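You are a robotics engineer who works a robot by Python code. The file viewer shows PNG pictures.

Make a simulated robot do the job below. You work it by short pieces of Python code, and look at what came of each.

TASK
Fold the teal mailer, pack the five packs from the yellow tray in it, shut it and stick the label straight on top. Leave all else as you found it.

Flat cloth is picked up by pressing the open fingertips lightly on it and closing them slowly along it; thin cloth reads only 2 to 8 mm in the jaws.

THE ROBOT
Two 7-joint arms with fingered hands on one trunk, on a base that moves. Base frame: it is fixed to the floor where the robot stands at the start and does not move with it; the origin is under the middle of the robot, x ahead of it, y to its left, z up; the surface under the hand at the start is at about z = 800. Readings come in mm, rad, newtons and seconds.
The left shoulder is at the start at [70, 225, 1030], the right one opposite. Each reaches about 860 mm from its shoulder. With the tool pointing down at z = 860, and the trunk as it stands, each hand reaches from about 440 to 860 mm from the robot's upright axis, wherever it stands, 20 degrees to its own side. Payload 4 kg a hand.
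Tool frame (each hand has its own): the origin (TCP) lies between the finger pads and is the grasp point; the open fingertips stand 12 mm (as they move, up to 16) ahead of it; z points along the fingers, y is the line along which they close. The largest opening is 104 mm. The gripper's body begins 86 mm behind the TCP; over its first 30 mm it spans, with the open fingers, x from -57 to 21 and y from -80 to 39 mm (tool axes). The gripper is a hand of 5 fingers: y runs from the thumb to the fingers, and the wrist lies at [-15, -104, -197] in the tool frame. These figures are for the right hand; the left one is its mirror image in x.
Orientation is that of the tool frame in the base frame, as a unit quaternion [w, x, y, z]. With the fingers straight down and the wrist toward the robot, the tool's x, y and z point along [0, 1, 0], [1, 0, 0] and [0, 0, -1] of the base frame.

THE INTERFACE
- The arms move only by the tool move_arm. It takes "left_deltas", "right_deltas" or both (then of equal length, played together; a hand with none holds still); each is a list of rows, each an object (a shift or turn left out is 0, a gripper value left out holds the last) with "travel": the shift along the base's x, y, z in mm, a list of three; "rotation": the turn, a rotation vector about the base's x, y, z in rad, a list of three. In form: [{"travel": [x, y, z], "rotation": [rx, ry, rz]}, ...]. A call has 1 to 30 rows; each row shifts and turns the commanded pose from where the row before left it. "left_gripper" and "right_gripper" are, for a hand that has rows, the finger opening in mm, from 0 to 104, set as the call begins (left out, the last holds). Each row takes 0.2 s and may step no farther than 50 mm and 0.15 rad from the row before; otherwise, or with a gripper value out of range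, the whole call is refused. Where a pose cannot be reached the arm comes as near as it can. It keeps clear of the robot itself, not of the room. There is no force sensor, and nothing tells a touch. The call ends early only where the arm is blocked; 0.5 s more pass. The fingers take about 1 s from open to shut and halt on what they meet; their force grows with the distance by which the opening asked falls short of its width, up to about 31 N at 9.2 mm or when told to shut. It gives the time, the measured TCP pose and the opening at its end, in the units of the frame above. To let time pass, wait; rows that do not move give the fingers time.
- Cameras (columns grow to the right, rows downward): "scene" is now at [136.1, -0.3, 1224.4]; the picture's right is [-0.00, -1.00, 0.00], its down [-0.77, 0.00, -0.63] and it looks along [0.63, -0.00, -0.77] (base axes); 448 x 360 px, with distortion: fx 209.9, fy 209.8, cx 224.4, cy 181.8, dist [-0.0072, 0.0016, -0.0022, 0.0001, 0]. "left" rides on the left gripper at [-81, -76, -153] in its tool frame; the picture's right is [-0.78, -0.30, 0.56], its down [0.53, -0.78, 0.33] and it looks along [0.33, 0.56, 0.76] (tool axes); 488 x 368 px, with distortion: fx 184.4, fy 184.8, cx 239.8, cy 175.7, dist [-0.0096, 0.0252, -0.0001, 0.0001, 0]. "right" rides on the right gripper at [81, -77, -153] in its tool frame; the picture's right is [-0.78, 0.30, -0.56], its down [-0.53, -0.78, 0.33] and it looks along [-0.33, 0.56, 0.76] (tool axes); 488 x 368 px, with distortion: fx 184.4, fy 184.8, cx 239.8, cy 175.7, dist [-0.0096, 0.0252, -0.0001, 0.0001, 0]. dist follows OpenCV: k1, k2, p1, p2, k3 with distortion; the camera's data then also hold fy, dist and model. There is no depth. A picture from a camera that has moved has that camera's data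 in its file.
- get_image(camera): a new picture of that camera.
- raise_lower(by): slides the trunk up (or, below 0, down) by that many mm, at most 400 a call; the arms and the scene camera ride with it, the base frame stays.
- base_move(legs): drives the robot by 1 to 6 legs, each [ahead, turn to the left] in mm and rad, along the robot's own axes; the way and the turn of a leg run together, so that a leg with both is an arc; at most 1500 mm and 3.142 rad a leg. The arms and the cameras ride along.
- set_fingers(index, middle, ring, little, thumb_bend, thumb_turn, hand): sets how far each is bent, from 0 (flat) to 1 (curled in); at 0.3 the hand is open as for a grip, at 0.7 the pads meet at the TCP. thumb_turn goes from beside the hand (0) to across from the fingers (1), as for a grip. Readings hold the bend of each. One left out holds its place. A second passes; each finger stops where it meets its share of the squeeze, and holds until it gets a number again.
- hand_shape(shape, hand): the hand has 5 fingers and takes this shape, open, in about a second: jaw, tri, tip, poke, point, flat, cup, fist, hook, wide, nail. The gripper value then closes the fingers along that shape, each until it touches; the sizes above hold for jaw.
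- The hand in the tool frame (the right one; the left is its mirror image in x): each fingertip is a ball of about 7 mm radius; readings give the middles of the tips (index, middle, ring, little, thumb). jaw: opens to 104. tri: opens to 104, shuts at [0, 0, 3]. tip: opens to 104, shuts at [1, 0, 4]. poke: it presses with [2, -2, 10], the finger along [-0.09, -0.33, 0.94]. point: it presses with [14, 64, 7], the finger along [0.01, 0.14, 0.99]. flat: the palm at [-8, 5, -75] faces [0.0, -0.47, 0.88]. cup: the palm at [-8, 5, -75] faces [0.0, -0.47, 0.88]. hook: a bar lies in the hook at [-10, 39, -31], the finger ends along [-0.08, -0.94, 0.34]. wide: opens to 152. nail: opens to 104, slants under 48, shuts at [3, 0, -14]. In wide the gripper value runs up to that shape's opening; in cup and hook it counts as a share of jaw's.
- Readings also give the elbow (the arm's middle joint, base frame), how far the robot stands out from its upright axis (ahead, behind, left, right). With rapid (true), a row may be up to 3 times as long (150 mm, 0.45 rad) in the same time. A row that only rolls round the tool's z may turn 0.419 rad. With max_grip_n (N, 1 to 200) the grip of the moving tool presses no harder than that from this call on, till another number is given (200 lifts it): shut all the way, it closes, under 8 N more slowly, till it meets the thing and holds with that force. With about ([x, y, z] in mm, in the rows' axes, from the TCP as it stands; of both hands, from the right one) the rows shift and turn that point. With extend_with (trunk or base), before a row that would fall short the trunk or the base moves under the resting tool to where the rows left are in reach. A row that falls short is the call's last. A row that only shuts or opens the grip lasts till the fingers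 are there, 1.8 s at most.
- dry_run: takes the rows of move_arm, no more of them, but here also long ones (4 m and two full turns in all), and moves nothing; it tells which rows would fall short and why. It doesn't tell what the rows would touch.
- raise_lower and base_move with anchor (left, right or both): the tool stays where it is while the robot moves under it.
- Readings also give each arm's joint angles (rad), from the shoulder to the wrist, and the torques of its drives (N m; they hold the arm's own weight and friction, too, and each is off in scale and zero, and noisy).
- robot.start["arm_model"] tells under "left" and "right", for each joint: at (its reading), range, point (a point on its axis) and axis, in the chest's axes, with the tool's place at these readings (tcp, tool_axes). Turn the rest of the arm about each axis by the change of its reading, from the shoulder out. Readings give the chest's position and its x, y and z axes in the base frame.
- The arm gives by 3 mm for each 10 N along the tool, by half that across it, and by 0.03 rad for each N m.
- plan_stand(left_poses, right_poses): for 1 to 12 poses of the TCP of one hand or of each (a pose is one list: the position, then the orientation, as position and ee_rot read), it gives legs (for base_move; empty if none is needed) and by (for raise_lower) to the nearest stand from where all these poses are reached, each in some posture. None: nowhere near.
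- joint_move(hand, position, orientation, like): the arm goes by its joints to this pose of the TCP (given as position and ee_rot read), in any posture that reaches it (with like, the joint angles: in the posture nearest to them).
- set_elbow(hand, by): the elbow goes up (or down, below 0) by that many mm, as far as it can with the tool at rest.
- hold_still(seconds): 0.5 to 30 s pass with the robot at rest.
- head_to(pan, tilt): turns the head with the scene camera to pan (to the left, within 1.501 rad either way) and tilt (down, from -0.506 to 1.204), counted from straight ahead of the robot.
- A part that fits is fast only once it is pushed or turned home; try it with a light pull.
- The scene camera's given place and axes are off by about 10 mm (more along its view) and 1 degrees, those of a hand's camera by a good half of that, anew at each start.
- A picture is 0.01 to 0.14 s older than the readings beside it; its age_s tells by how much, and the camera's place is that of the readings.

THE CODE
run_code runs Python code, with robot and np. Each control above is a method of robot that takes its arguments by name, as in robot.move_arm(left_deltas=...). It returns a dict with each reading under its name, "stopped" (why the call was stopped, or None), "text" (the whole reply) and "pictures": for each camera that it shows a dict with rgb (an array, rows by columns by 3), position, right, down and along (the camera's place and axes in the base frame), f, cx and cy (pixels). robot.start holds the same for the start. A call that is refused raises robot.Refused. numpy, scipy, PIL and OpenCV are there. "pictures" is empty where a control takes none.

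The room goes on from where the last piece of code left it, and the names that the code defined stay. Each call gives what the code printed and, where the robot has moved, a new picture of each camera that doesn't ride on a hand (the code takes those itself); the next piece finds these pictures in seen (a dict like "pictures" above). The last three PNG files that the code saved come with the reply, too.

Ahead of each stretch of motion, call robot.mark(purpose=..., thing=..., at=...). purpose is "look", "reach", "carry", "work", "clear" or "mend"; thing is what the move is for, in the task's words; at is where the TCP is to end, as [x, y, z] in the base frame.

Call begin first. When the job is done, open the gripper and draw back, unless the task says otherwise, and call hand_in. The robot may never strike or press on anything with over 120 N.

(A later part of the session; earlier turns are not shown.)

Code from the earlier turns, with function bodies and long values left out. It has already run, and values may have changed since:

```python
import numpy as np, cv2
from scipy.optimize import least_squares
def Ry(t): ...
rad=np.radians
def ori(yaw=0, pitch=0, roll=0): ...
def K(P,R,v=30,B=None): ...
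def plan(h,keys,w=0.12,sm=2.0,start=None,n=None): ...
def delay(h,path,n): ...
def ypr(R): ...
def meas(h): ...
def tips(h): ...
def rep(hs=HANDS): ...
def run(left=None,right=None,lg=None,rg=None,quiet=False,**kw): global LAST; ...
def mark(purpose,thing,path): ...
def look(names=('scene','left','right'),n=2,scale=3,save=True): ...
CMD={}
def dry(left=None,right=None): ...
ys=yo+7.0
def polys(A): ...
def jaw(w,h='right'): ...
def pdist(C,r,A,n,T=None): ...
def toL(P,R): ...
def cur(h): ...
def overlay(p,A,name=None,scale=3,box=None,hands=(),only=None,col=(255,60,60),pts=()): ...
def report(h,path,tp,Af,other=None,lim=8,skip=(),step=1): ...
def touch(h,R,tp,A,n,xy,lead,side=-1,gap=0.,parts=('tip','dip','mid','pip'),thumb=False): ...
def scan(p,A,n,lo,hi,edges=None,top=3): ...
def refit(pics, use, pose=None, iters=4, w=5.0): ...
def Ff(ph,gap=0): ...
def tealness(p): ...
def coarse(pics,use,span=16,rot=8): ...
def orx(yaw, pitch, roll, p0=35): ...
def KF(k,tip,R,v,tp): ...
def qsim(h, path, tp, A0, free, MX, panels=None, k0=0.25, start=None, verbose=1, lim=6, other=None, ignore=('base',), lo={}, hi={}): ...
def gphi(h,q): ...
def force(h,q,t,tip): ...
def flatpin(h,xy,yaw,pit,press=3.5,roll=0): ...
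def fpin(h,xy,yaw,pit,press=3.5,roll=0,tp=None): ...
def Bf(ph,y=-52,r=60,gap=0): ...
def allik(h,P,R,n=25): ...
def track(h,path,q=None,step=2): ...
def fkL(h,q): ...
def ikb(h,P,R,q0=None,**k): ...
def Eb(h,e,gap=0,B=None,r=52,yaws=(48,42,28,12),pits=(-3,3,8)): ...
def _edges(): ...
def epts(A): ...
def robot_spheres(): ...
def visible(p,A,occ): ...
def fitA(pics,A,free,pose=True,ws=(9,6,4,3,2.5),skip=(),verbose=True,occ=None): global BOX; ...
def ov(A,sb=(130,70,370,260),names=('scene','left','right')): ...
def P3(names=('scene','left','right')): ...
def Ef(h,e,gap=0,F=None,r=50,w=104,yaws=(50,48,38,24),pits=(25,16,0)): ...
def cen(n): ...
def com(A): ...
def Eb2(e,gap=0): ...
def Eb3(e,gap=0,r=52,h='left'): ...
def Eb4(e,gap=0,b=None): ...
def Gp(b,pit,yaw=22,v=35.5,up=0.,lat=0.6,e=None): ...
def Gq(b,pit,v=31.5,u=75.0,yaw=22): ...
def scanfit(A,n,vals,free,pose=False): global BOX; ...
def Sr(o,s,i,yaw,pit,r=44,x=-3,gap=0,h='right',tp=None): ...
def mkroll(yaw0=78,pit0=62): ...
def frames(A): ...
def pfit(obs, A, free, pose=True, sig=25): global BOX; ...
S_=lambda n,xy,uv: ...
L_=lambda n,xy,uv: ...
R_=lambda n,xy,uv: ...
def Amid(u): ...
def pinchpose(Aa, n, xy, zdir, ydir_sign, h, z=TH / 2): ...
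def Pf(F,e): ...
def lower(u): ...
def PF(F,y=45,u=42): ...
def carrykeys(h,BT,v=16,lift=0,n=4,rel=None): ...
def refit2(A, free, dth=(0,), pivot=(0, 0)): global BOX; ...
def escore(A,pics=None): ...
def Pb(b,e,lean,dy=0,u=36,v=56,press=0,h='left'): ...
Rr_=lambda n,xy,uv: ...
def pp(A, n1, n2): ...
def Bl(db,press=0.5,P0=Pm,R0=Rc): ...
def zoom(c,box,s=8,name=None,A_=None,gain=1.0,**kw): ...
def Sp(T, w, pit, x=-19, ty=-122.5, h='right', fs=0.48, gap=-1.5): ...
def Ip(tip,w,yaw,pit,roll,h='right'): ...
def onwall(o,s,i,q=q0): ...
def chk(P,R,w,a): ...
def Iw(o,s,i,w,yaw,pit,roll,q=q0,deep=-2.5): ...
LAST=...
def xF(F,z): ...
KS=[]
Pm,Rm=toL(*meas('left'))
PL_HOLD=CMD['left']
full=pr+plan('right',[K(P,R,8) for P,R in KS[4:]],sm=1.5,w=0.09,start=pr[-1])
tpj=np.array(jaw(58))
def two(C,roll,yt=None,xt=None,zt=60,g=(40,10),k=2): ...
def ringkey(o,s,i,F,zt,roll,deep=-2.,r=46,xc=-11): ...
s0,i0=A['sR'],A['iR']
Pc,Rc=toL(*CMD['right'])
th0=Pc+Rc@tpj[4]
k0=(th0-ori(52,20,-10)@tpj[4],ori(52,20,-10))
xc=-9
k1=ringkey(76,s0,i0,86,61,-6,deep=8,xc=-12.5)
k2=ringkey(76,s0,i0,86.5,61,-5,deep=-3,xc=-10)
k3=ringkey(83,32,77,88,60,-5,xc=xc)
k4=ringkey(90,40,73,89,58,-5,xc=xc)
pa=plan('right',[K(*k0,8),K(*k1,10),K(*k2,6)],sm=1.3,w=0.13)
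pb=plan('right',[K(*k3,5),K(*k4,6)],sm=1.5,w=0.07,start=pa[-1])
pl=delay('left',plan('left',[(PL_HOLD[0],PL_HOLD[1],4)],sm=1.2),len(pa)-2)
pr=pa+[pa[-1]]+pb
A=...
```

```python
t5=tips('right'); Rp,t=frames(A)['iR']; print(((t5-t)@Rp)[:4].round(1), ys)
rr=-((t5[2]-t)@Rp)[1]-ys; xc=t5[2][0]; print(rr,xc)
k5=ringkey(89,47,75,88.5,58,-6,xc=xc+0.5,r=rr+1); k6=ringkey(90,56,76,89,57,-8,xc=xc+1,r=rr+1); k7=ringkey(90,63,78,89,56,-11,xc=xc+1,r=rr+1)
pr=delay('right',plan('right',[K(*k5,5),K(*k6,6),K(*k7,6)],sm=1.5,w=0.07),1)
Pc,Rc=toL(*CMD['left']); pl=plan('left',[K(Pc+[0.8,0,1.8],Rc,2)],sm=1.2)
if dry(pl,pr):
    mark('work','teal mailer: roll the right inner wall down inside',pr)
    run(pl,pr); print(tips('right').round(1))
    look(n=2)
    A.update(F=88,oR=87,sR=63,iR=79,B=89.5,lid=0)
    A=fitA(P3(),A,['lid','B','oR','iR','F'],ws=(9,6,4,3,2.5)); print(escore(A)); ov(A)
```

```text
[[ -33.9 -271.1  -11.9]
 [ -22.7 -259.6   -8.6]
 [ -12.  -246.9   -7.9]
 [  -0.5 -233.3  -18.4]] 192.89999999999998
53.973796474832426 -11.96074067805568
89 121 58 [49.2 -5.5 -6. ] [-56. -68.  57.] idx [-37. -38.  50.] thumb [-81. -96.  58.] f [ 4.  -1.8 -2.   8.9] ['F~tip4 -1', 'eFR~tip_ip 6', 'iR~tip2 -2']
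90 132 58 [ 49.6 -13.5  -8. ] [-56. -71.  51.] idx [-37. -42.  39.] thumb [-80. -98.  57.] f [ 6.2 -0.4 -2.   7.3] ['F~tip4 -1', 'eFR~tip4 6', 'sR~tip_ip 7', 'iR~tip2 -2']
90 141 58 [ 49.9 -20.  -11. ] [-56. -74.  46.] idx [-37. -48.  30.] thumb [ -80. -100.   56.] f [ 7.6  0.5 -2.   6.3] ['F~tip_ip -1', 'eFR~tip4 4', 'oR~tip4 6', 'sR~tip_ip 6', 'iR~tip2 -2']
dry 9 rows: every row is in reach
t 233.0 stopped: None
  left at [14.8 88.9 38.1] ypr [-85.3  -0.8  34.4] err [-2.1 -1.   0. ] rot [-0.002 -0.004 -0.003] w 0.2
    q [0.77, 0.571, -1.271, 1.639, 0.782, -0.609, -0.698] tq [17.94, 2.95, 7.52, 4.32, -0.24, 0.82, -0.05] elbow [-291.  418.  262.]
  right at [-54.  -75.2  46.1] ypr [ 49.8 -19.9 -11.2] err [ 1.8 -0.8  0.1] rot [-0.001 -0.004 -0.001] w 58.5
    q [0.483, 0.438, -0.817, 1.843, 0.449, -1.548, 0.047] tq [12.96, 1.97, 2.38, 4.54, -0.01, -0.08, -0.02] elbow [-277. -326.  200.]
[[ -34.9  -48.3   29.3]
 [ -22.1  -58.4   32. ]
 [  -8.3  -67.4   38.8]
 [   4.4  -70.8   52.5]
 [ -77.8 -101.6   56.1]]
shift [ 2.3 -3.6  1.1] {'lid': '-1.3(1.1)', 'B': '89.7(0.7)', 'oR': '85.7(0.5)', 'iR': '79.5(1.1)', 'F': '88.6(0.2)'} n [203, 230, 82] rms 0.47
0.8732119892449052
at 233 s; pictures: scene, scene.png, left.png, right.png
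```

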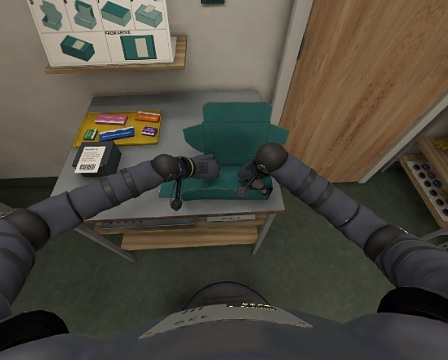

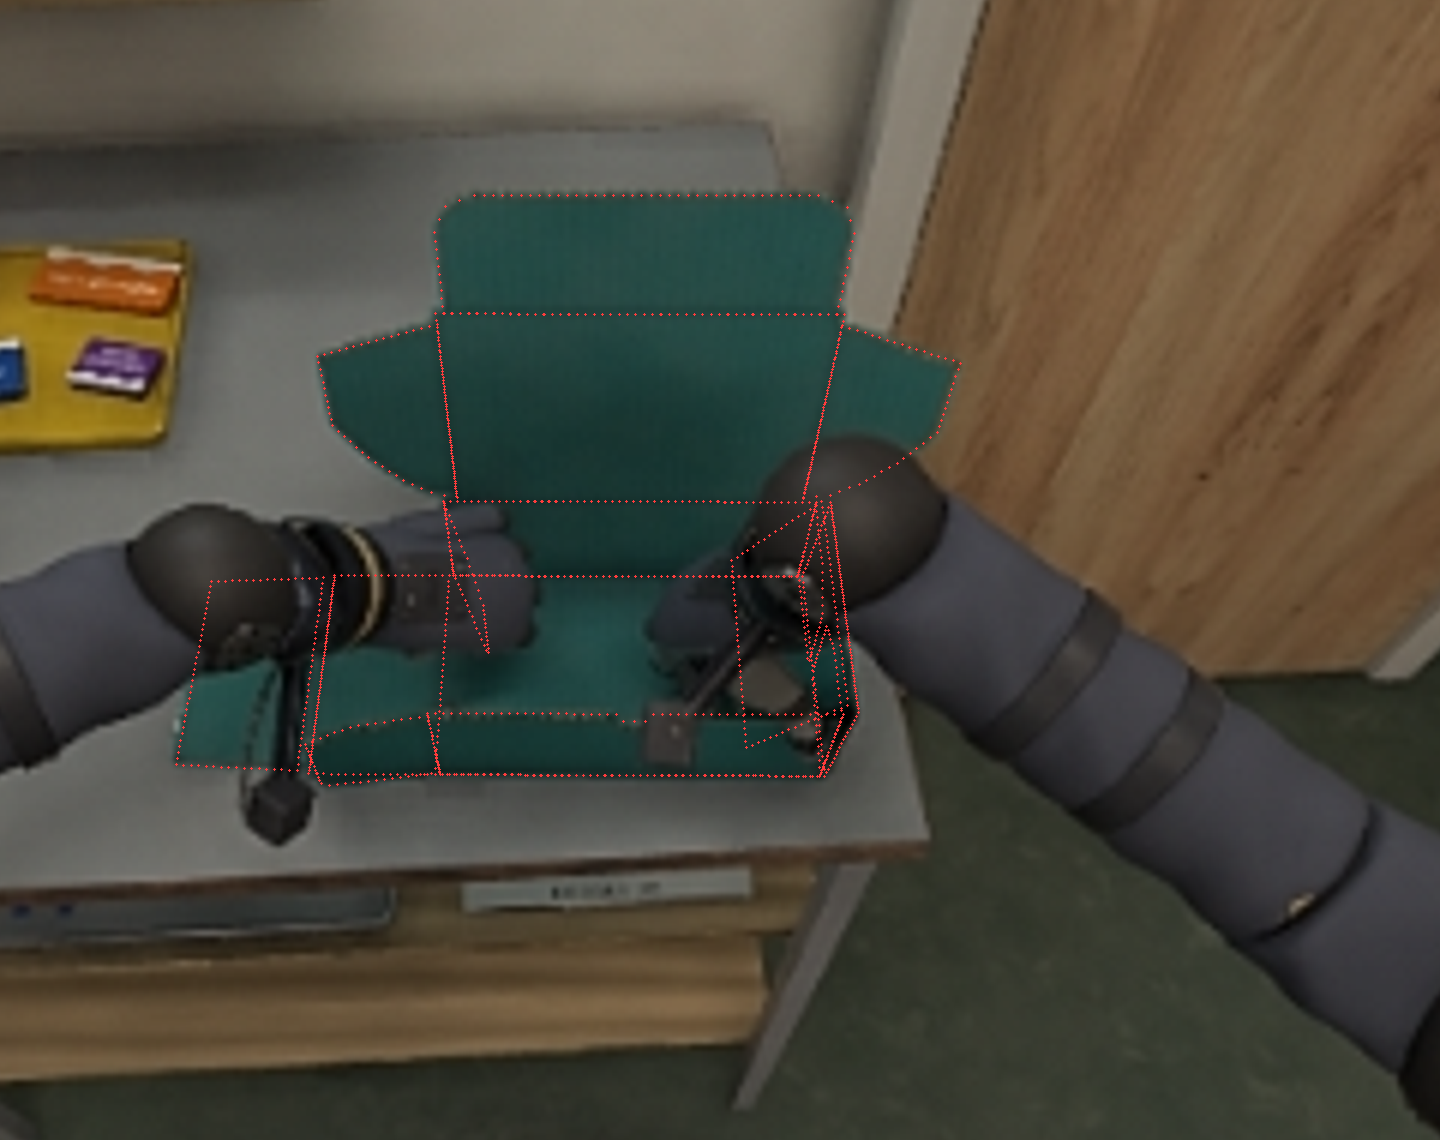

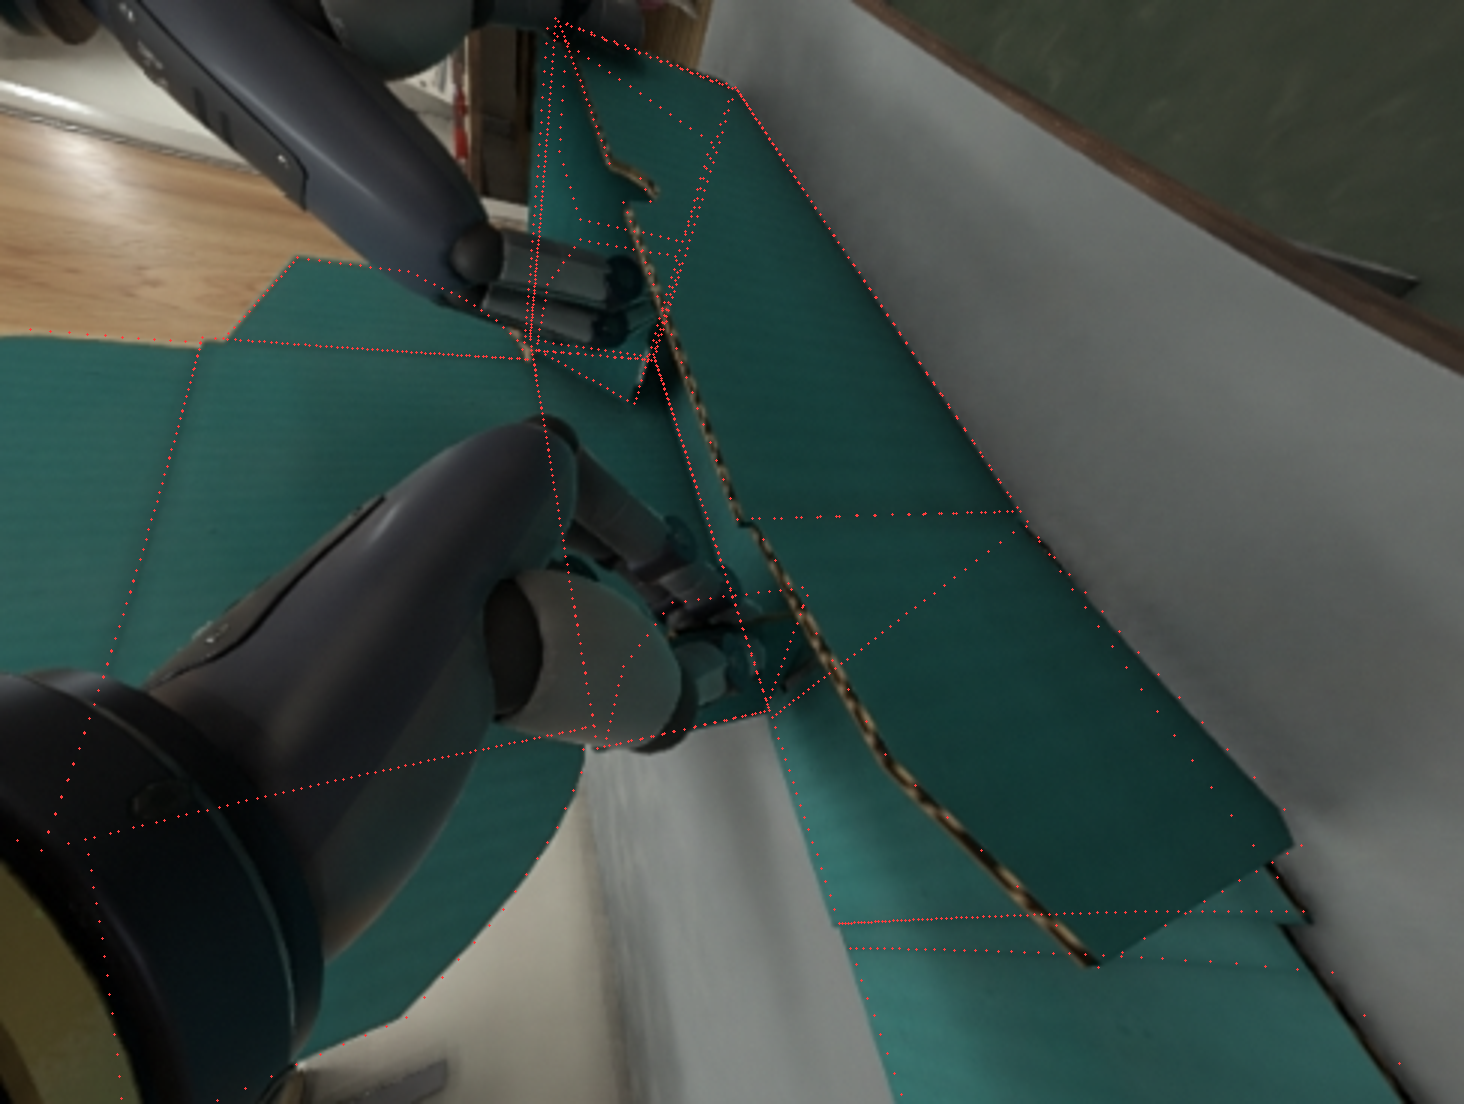

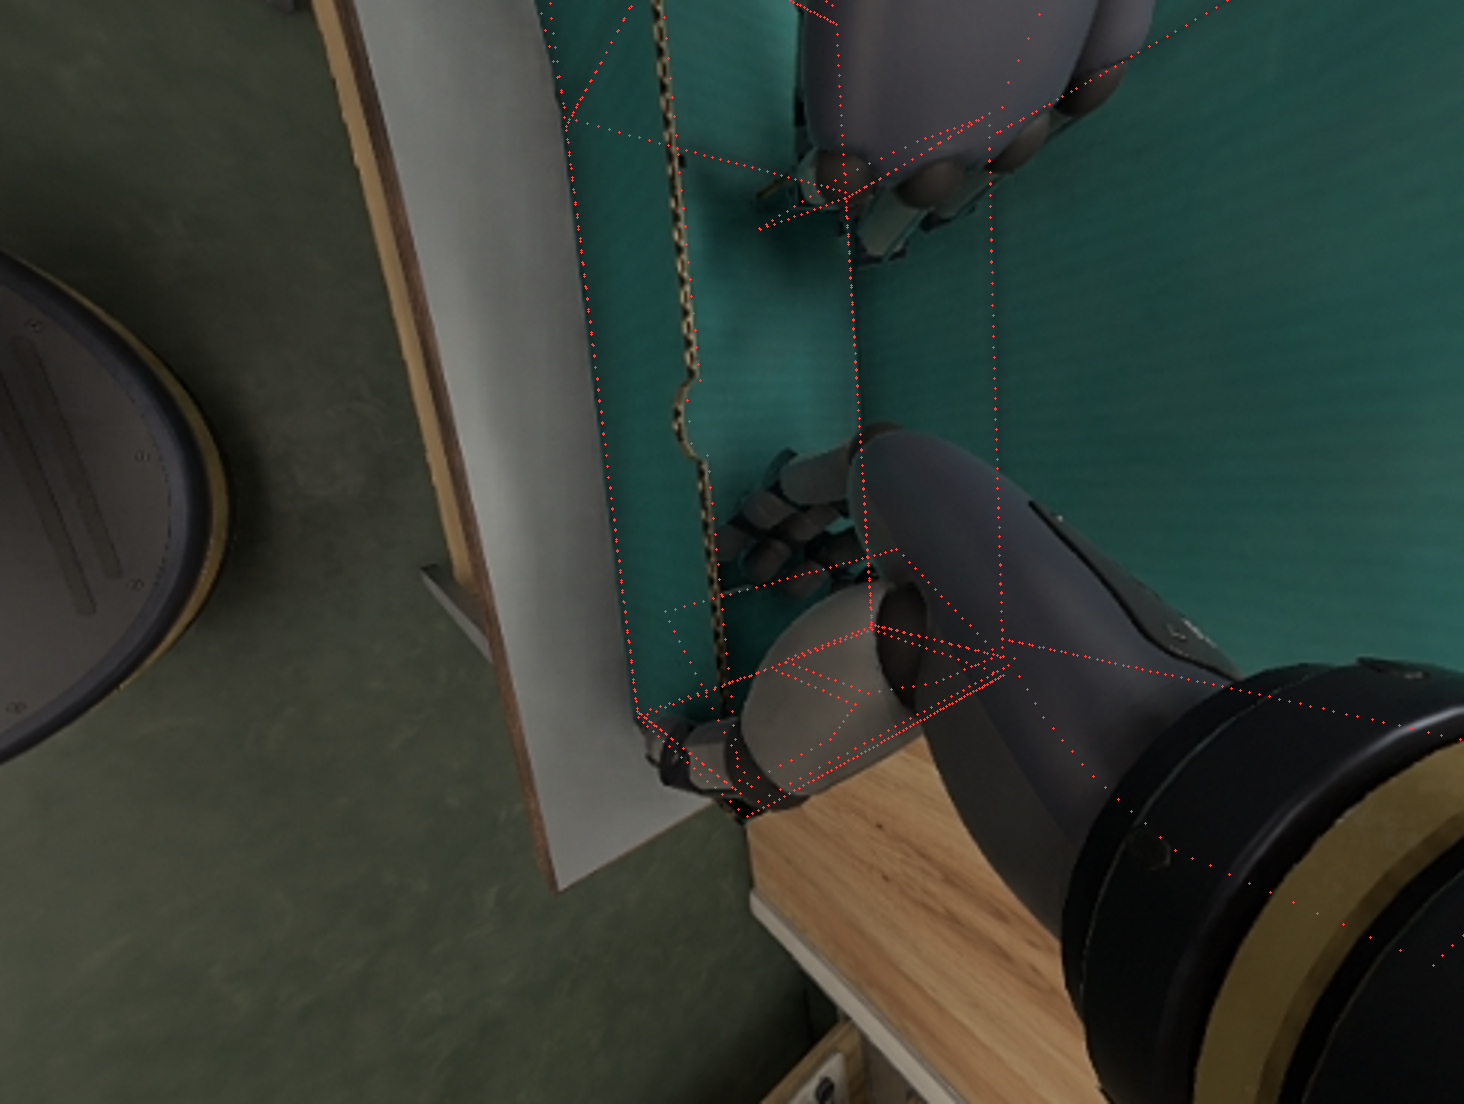

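```python
t5=tips('right'); Rp,t=frames(A)['iR']; print(t5.round(1),((t5-t)@Rp)[:4].round(1)); print(ypr(toL(*CMD['right'])[1]))
C0=t5[2].copy(); Ar=dict(A,oR=84,iR=A['iR']+2,F=85)
def piv(w,yaw,pit,roll,C=C0,a=A,deep=None):
    tp=np.array(jaw(w)); R=ori(yaw,pit,roll); P=C-R@tp[2]; Rp,t=frames(a)['iR']
    # keep the deepest fingertip as deep as the ring finger is now (measured along the wall's normal)
    h_=-((tp[:4]@R.T+P-t)@Rp)[:,2]; h0=-((C-t)@Rp)[2]-0.5
    P=P-Rp[:,2]*(h0-h_.min()); chk(P,R,w,Ar); return P,R
KP=[piv(78,50,-17,-10),piv(78,58,-9,-7),piv(78,68,-2,-3),piv(78,79,4,0),piv(78,90,8,2)]
pr=plan('right',[K(*KP[0],9)]+[K(*k,12) for k in KP[1:]],sm=1.2,w=0.13)
print(); 
for P,R in pr: chk(*toL(P,R),78,Ar)
dry(right=pr)
```

```text
[[-38.1 -43.9  29.3]
 [-25.5 -54.2  32. ]
 [-11.9 -63.6  38.8]
 [  0.7 -67.2  52.5]
 [-82.1 -96.4  56.1]] [[ -38.1 -274.6  -17.3]
 [ -25.5 -265.7  -11.4]
 [ -11.9 -254.4   -8.9]
 [   0.7 -241.8  -15.4]]
[ 48.7 -20.  -11. ]
78 [ 50. -17. -10.] [-63. -79.  47.] idx [-38. -44.  30.] thumb [ -94. -112.   58.] f [15.5  6.1  3.5 12.8] ['F~tip_ip 6', 'eFR~tip_ip 7', 'iR~tip2 3']
78 [58. -9. -7.] [-60. -88.  43.] idx [-41. -48.  32.] thumb [ -86. -127.   47.] f [12.6  5.4  3.5 12. ] ['F~tph 7', 'eFR~tph 8', 'oR~tip_ip 6', 'iR~tip2 3']
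78 [68. -2. -3.] [-55. -97.  39.] idx [-43. -52.  34.] thumb [ -73. -140.   38.] f [ 9.2  4.5  3.5 11.1] ['iR~tip2 3']
78 [79.  4.  0.] [ -48. -104.   36.] idx [-45. -58.  36.] thumb [ -57. -150.   30.] f [ 6.1  3.5  3.9 11.3] ['iR~tip1 4']
78 [90.  8.  2.] [ -40. -109.   35.] idx [-46. -63.  38.] thumb [ -40. -154.   26.] f [ 3.9  3.5  5.7 13.8] ['iR~tip1 3']

78 [ 49.2 -18.9 -10.6] [-61. -73.  46.] idx [-35. -40.  28.] thumb [ -92. -106.   59.] f [19.8  9.5  5.6 15.3] ['F~tip_ip 4', 'eFR~tip_ip 7', 'iR~tip2 6']
78 [ 51.5 -15.6  -9.3] [-63. -80.  46.] idx [-38. -44.  30.] thumb [ -92. -115.   56.] f [15.3  6.3  3.7 12.9] ['F~tip_ip 5', 'eFR~tip_ip 5', 'iR~tip2 4']
78 [ 56.2 -10.9  -7.5] [-61. -86.  44.] idx [-40. -47.  31.] thumb [ -87. -124.   50.] f [13.4  5.6  3.5 12.2] ['F~tph 6', 'eFR~tip_ip 6', 'oR~tip_ip 7', 'iR~tip2 3']
78 [61.5 -6.6 -5.4] [-59. -91.  41.] idx [-42. -49.  32.] thumb [ -81. -132.   44.] f [11.5  5.1  3.5 11.6] ['oR~tph 5', 'sR~tph 7', 'iR~tip2 4']
78 [67.3 -2.6 -3.2] [-55. -96.  39.] idx [-43. -52.  33.] thumb [ -73. -139.   39.] f [ 9.5  4.6  3.5 11.2] ['oR~tmcp 7', 'iR~tip2 4']
78 [73.6  1.  -1.3] [ -52. -100.   37.] idx [-44. -55.  35.] thumb [ -65. -145.   34.] f [ 7.7  4.1  3.8 11.2] ['iR~tip2 4']
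78 [80.2  4.3  0.3] [ -47. -104.   36.] idx [-45. -58.  36.] thumb [ -55. -150.   30.] f [ 6.   3.7  4.3 11.8] ['iR~tip1 4']
78 [87.   6.9  1.5] [ -42. -107.   35.] idx [-46. -61.  37.] thumb [ -45. -153.   27.] f [ 4.6  3.6  5.3 13.2] ['iR~tip1 4']
78 [90.  8.  2.] [ -40. -109.   35.] idx [-46. -63.  38.] thumb [ -40. -154.   26.] f [ 3.9  3.5  5.7 13.8] ['iR~tip1 3']
dry 9 rows: every row is in reach
at 233 s; pictures: scene
```

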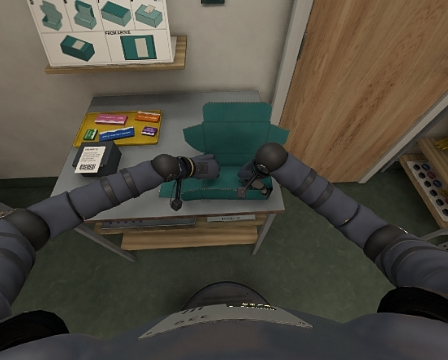

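```python
pr=[K(*KP[0])[:2]]; pr=pr+plan('right',[K(*k,12) for k in KP[1:]],sm=1.2,w=0.12,start=pr[0])
mark('work','teal mailer: thumb round to the right outer wall',pr)
run(right=pr,rg=78); rep(('left',)); print(tips('right').round(1))
look(n=2)
A.update(F=84,oR=84)
A=fitA(P3(),A,['lid','B','oR','iR','F'],ws=(9,6,4,3,2.5)); print(escore(A)); ov(A)
```

```text
t 235.5 stopped: None
  right at [ -38.9 -107.7   33.2] ypr [89.9  8.1  1.7] err [ 1.   0.9 -1.4] rot [ 0.002 -0.004 -0.001] w 79.7
    q [0.489, 0.649, -0.654, 1.485, 1.52, -1.229, -1.185] tq [14.06, 5.35, 2.82, 4.06, 0.55, -0.12, -0.06] elbow [-293. -377.  231.]
t 235.5 stopped: None
  left at [14.5 92.4 38. ] ypr [-86.4  -0.8  34.4] err [-2.1 -0.9 -0.1] rot [-0.002 -0.004 -0.003] w 0.2
    q [0.77, 0.571, -1.272, 1.637, 0.784, -0.611, -0.698] tq [18.39, 2.41, 7.09, 4.22, -0.17, 0.93, -0.06] elbow [-285.  428.  262.]
[[ -44.7  -62.1   36. ]
 [ -27.2  -61.6   35.8]
 [ -11.1  -61.8   39.5]
 [   4.3  -61.9   52.4]
 [ -39.6 -153.7   23.7]]
shift [ 2.4 -1.9  1.3] {'lid': '-1.5(0.5)', 'B': '90.1(0.3)', 'oR': '85.1(0.4)', 'iR': '74.2(0.6)', 'F': '84.5(0.2)'} n [280, 248, 201] rms 0.49
0.8843419049445262
at 235 s; pictures: scene, scene.png, left.png, right.png
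```

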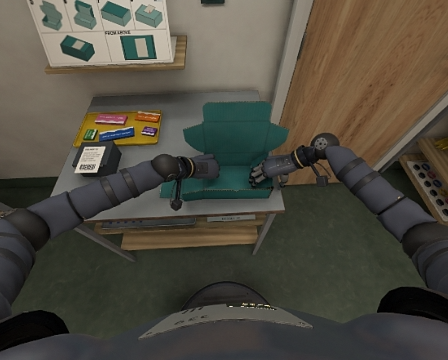

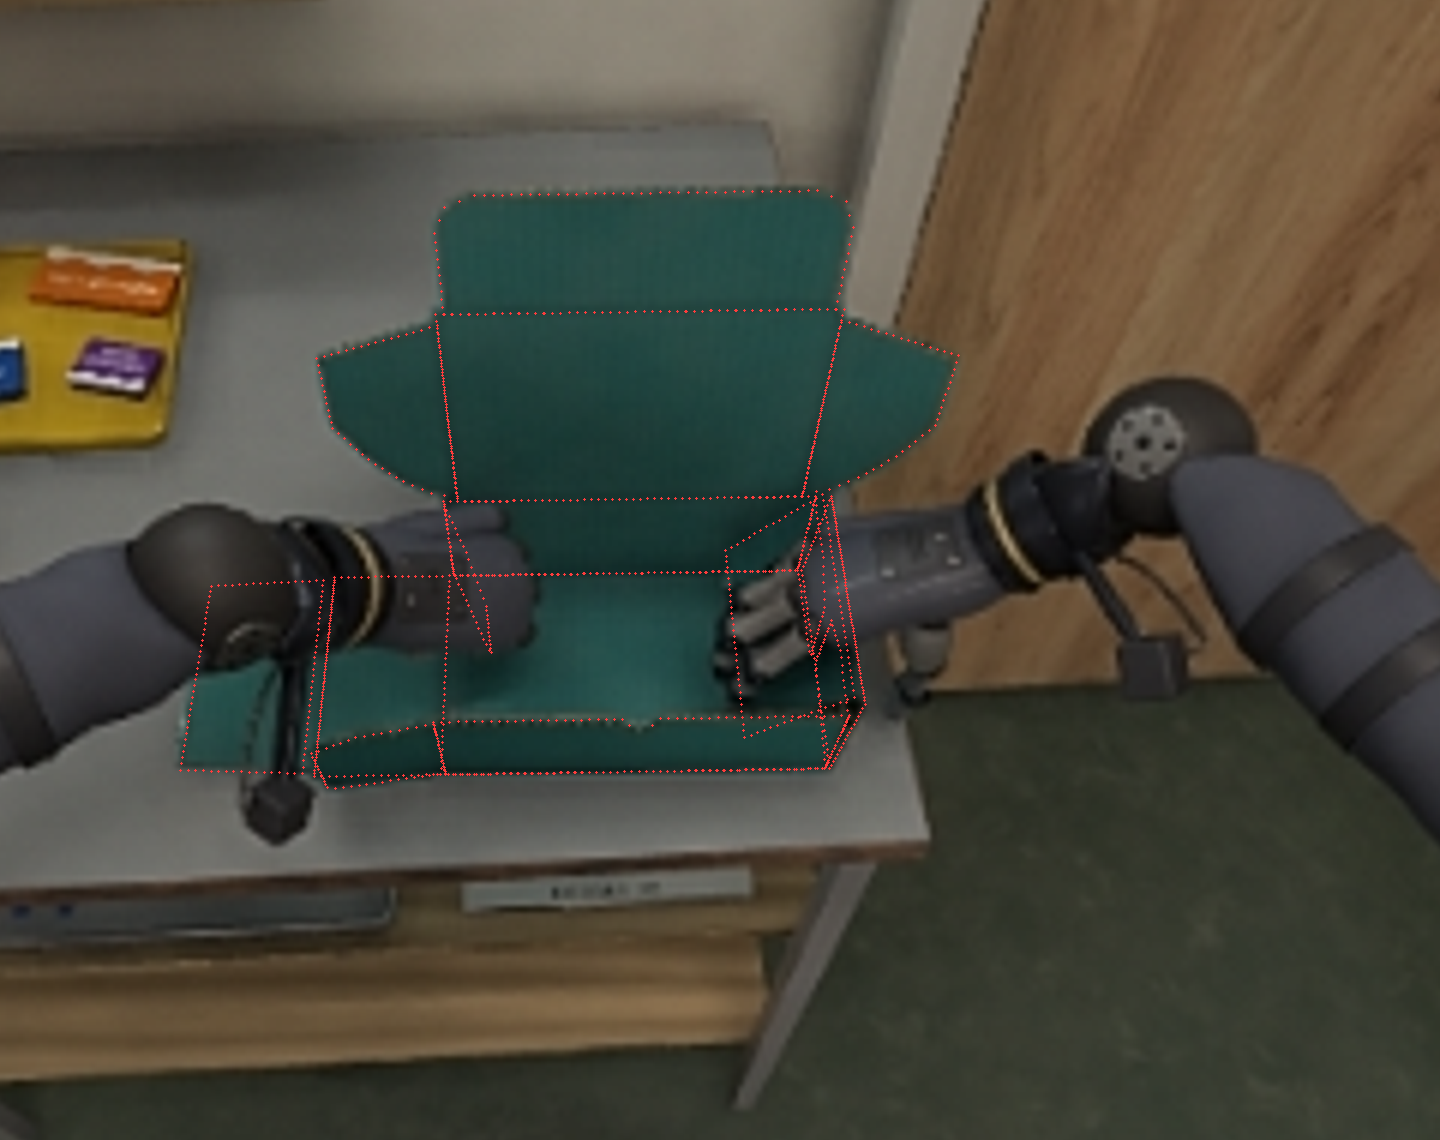

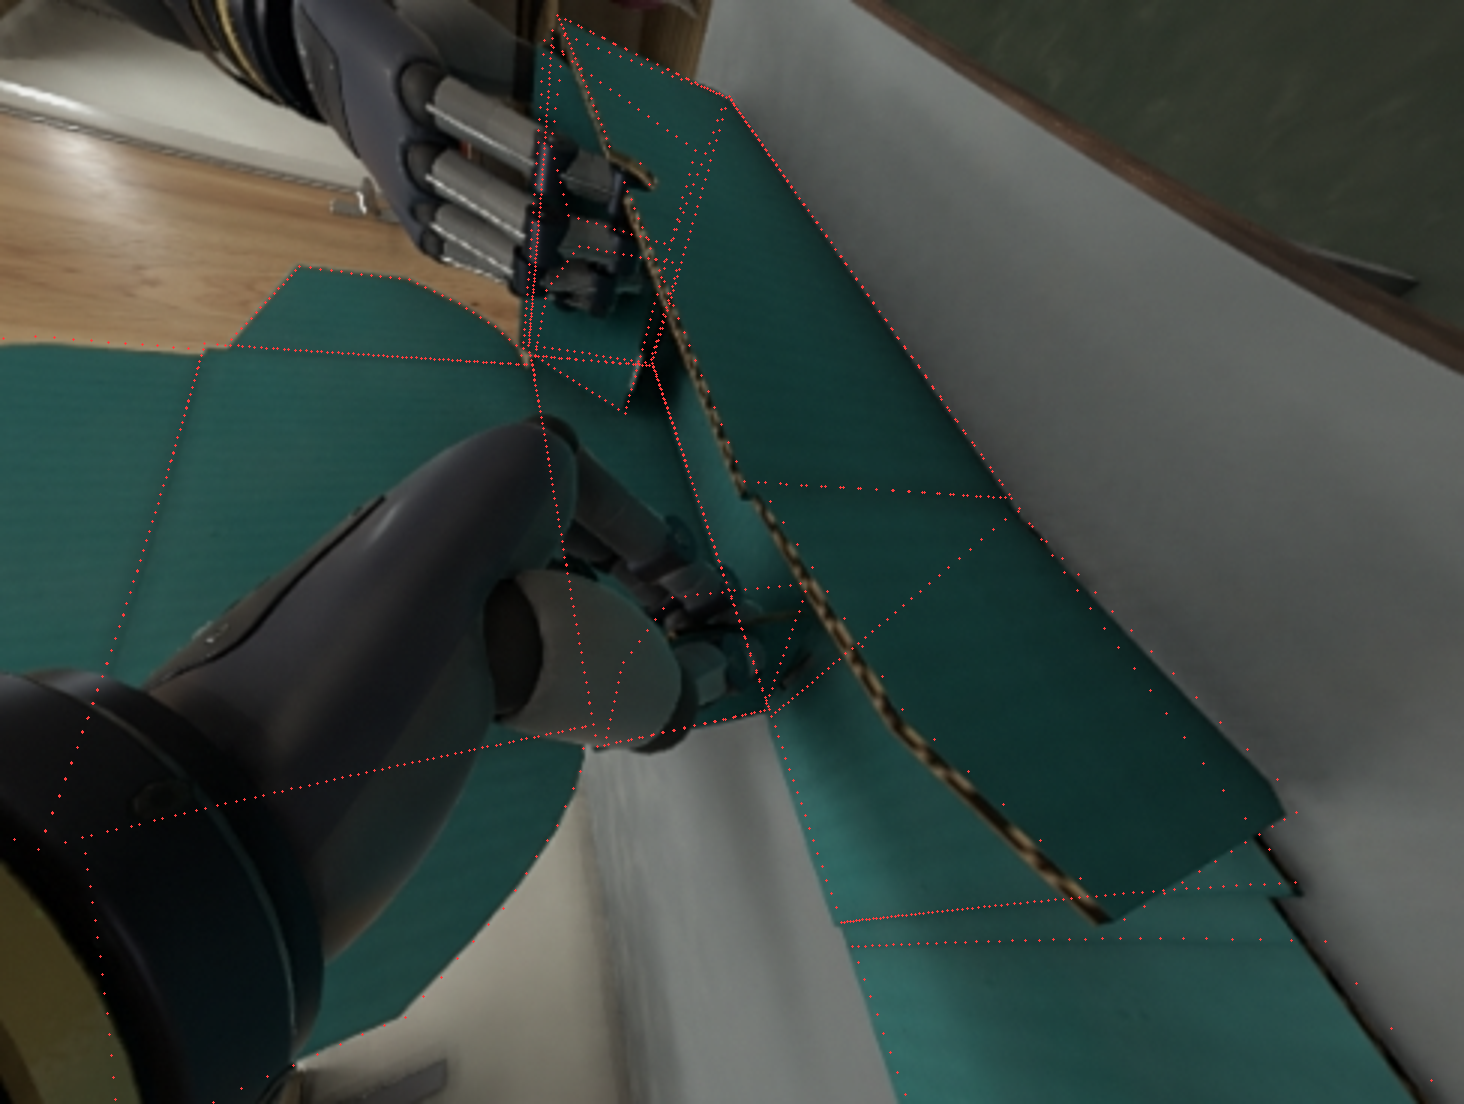

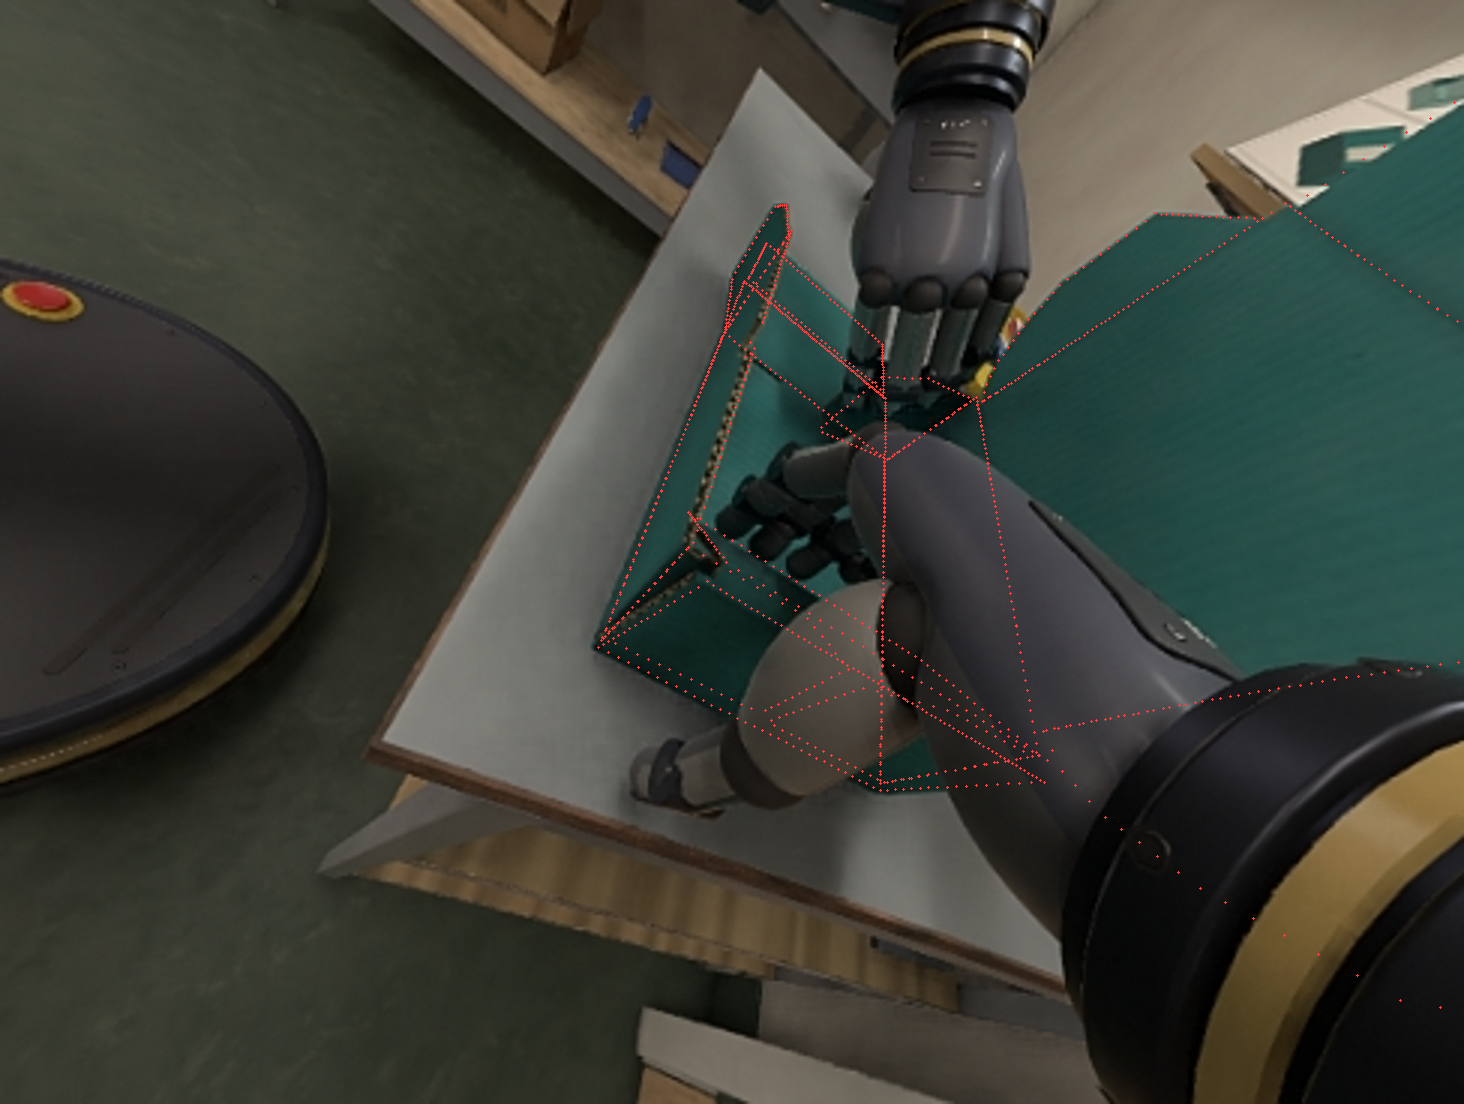

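```python
t5=tips('right'); Pc,Rc=toL(*CMD['right']); print(t5.round(1),Pc.round(1),ypr(Rc))
R1=ori(90,-3,1); tp=np.array(jaw(44)); P1=np.array([Pc[0]+1.5,-122.8-(R1@tp[4])[1],38.5]); chk(P1,R1,44,dict(A,oR=89,sR=64,iR=75))
pr=plan('right',[K(P1,R1,7)],sm=1.0,w=0.1); print([toL(*p)[0].round(1) for p in pr])
mark('work','teal mailer: press the right inner wall out against the ears',pr)
run(right=pr+[pr[-1]]*2,rg=44,max_grip_n=7); print(tips('right').round(1))
look(n=2)
A.update(oR=88,sR=64,iR=76)
A=fitA(P3(),A,['lid','B','oR','iR','F'],ws=(9,6,4,3,2.5)); print(escore(A)); ov(A)
```

```text
[[ -48.4  -59.2   36. ]
 [ -30.9  -59.    35.8]
 [ -14.8  -59.6   39.5]
 [   0.5  -60.    52.4]
 [ -45.4 -150.9   23.7]] [ -44.6 -105.7   34.6] [88.7  8.   2. ]
44 [90. -3.  1.] [-43. -93.  38.] idx [-49. -64.  34.] thumb [ -43. -123.   37.] f [-5.5 -5.8 -2.7  7.8] ['eFR~tip4 4', 'oR~tip4 1', 'sR~tmcp 7', 'iR~tip1 -6']
[array([ -44.2, -102.5,   35.6]), array([-43.5, -96.1,  37.5]), array([-43.1, -92.9,  38.5])]
t 237.6 stopped: None
  right at [-41.9 -93.   38. ] ypr [89.9 -3.1  1.1] err [ 1.2 -0.1 -0.5] rot [-0.002  0.001 -0.001] w 56.5
    q [0.583, 0.614, -0.77, 1.55, 1.316, -1.288, -0.995] tq [15.57, 3.13, 3.5, 5.13, 0.82, 0.24, 0.05] elbow [-284. -358.  240.]
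[[ -47.8  -55.9   32.5]
 [ -30.6  -55.    31. ]
 [ -13.5  -56.3   34.1]
 [   0.4  -58.4   47.6]
 [ -42.1 -126.4   36.8]]
shift [ 2.6 -1.5  1. ] {'lid': '-3.1(0.7)', 'B': '91.2(0.5)', 'oR': '84.3(0.5)', 'iR': '70.5(0.7)', 'F': '84.6(0.2)'} n [276, 224, 199] rms 0.51
0.8903601722499094
at 238 s; pictures: scene, scene.png, left.png, right.png
```

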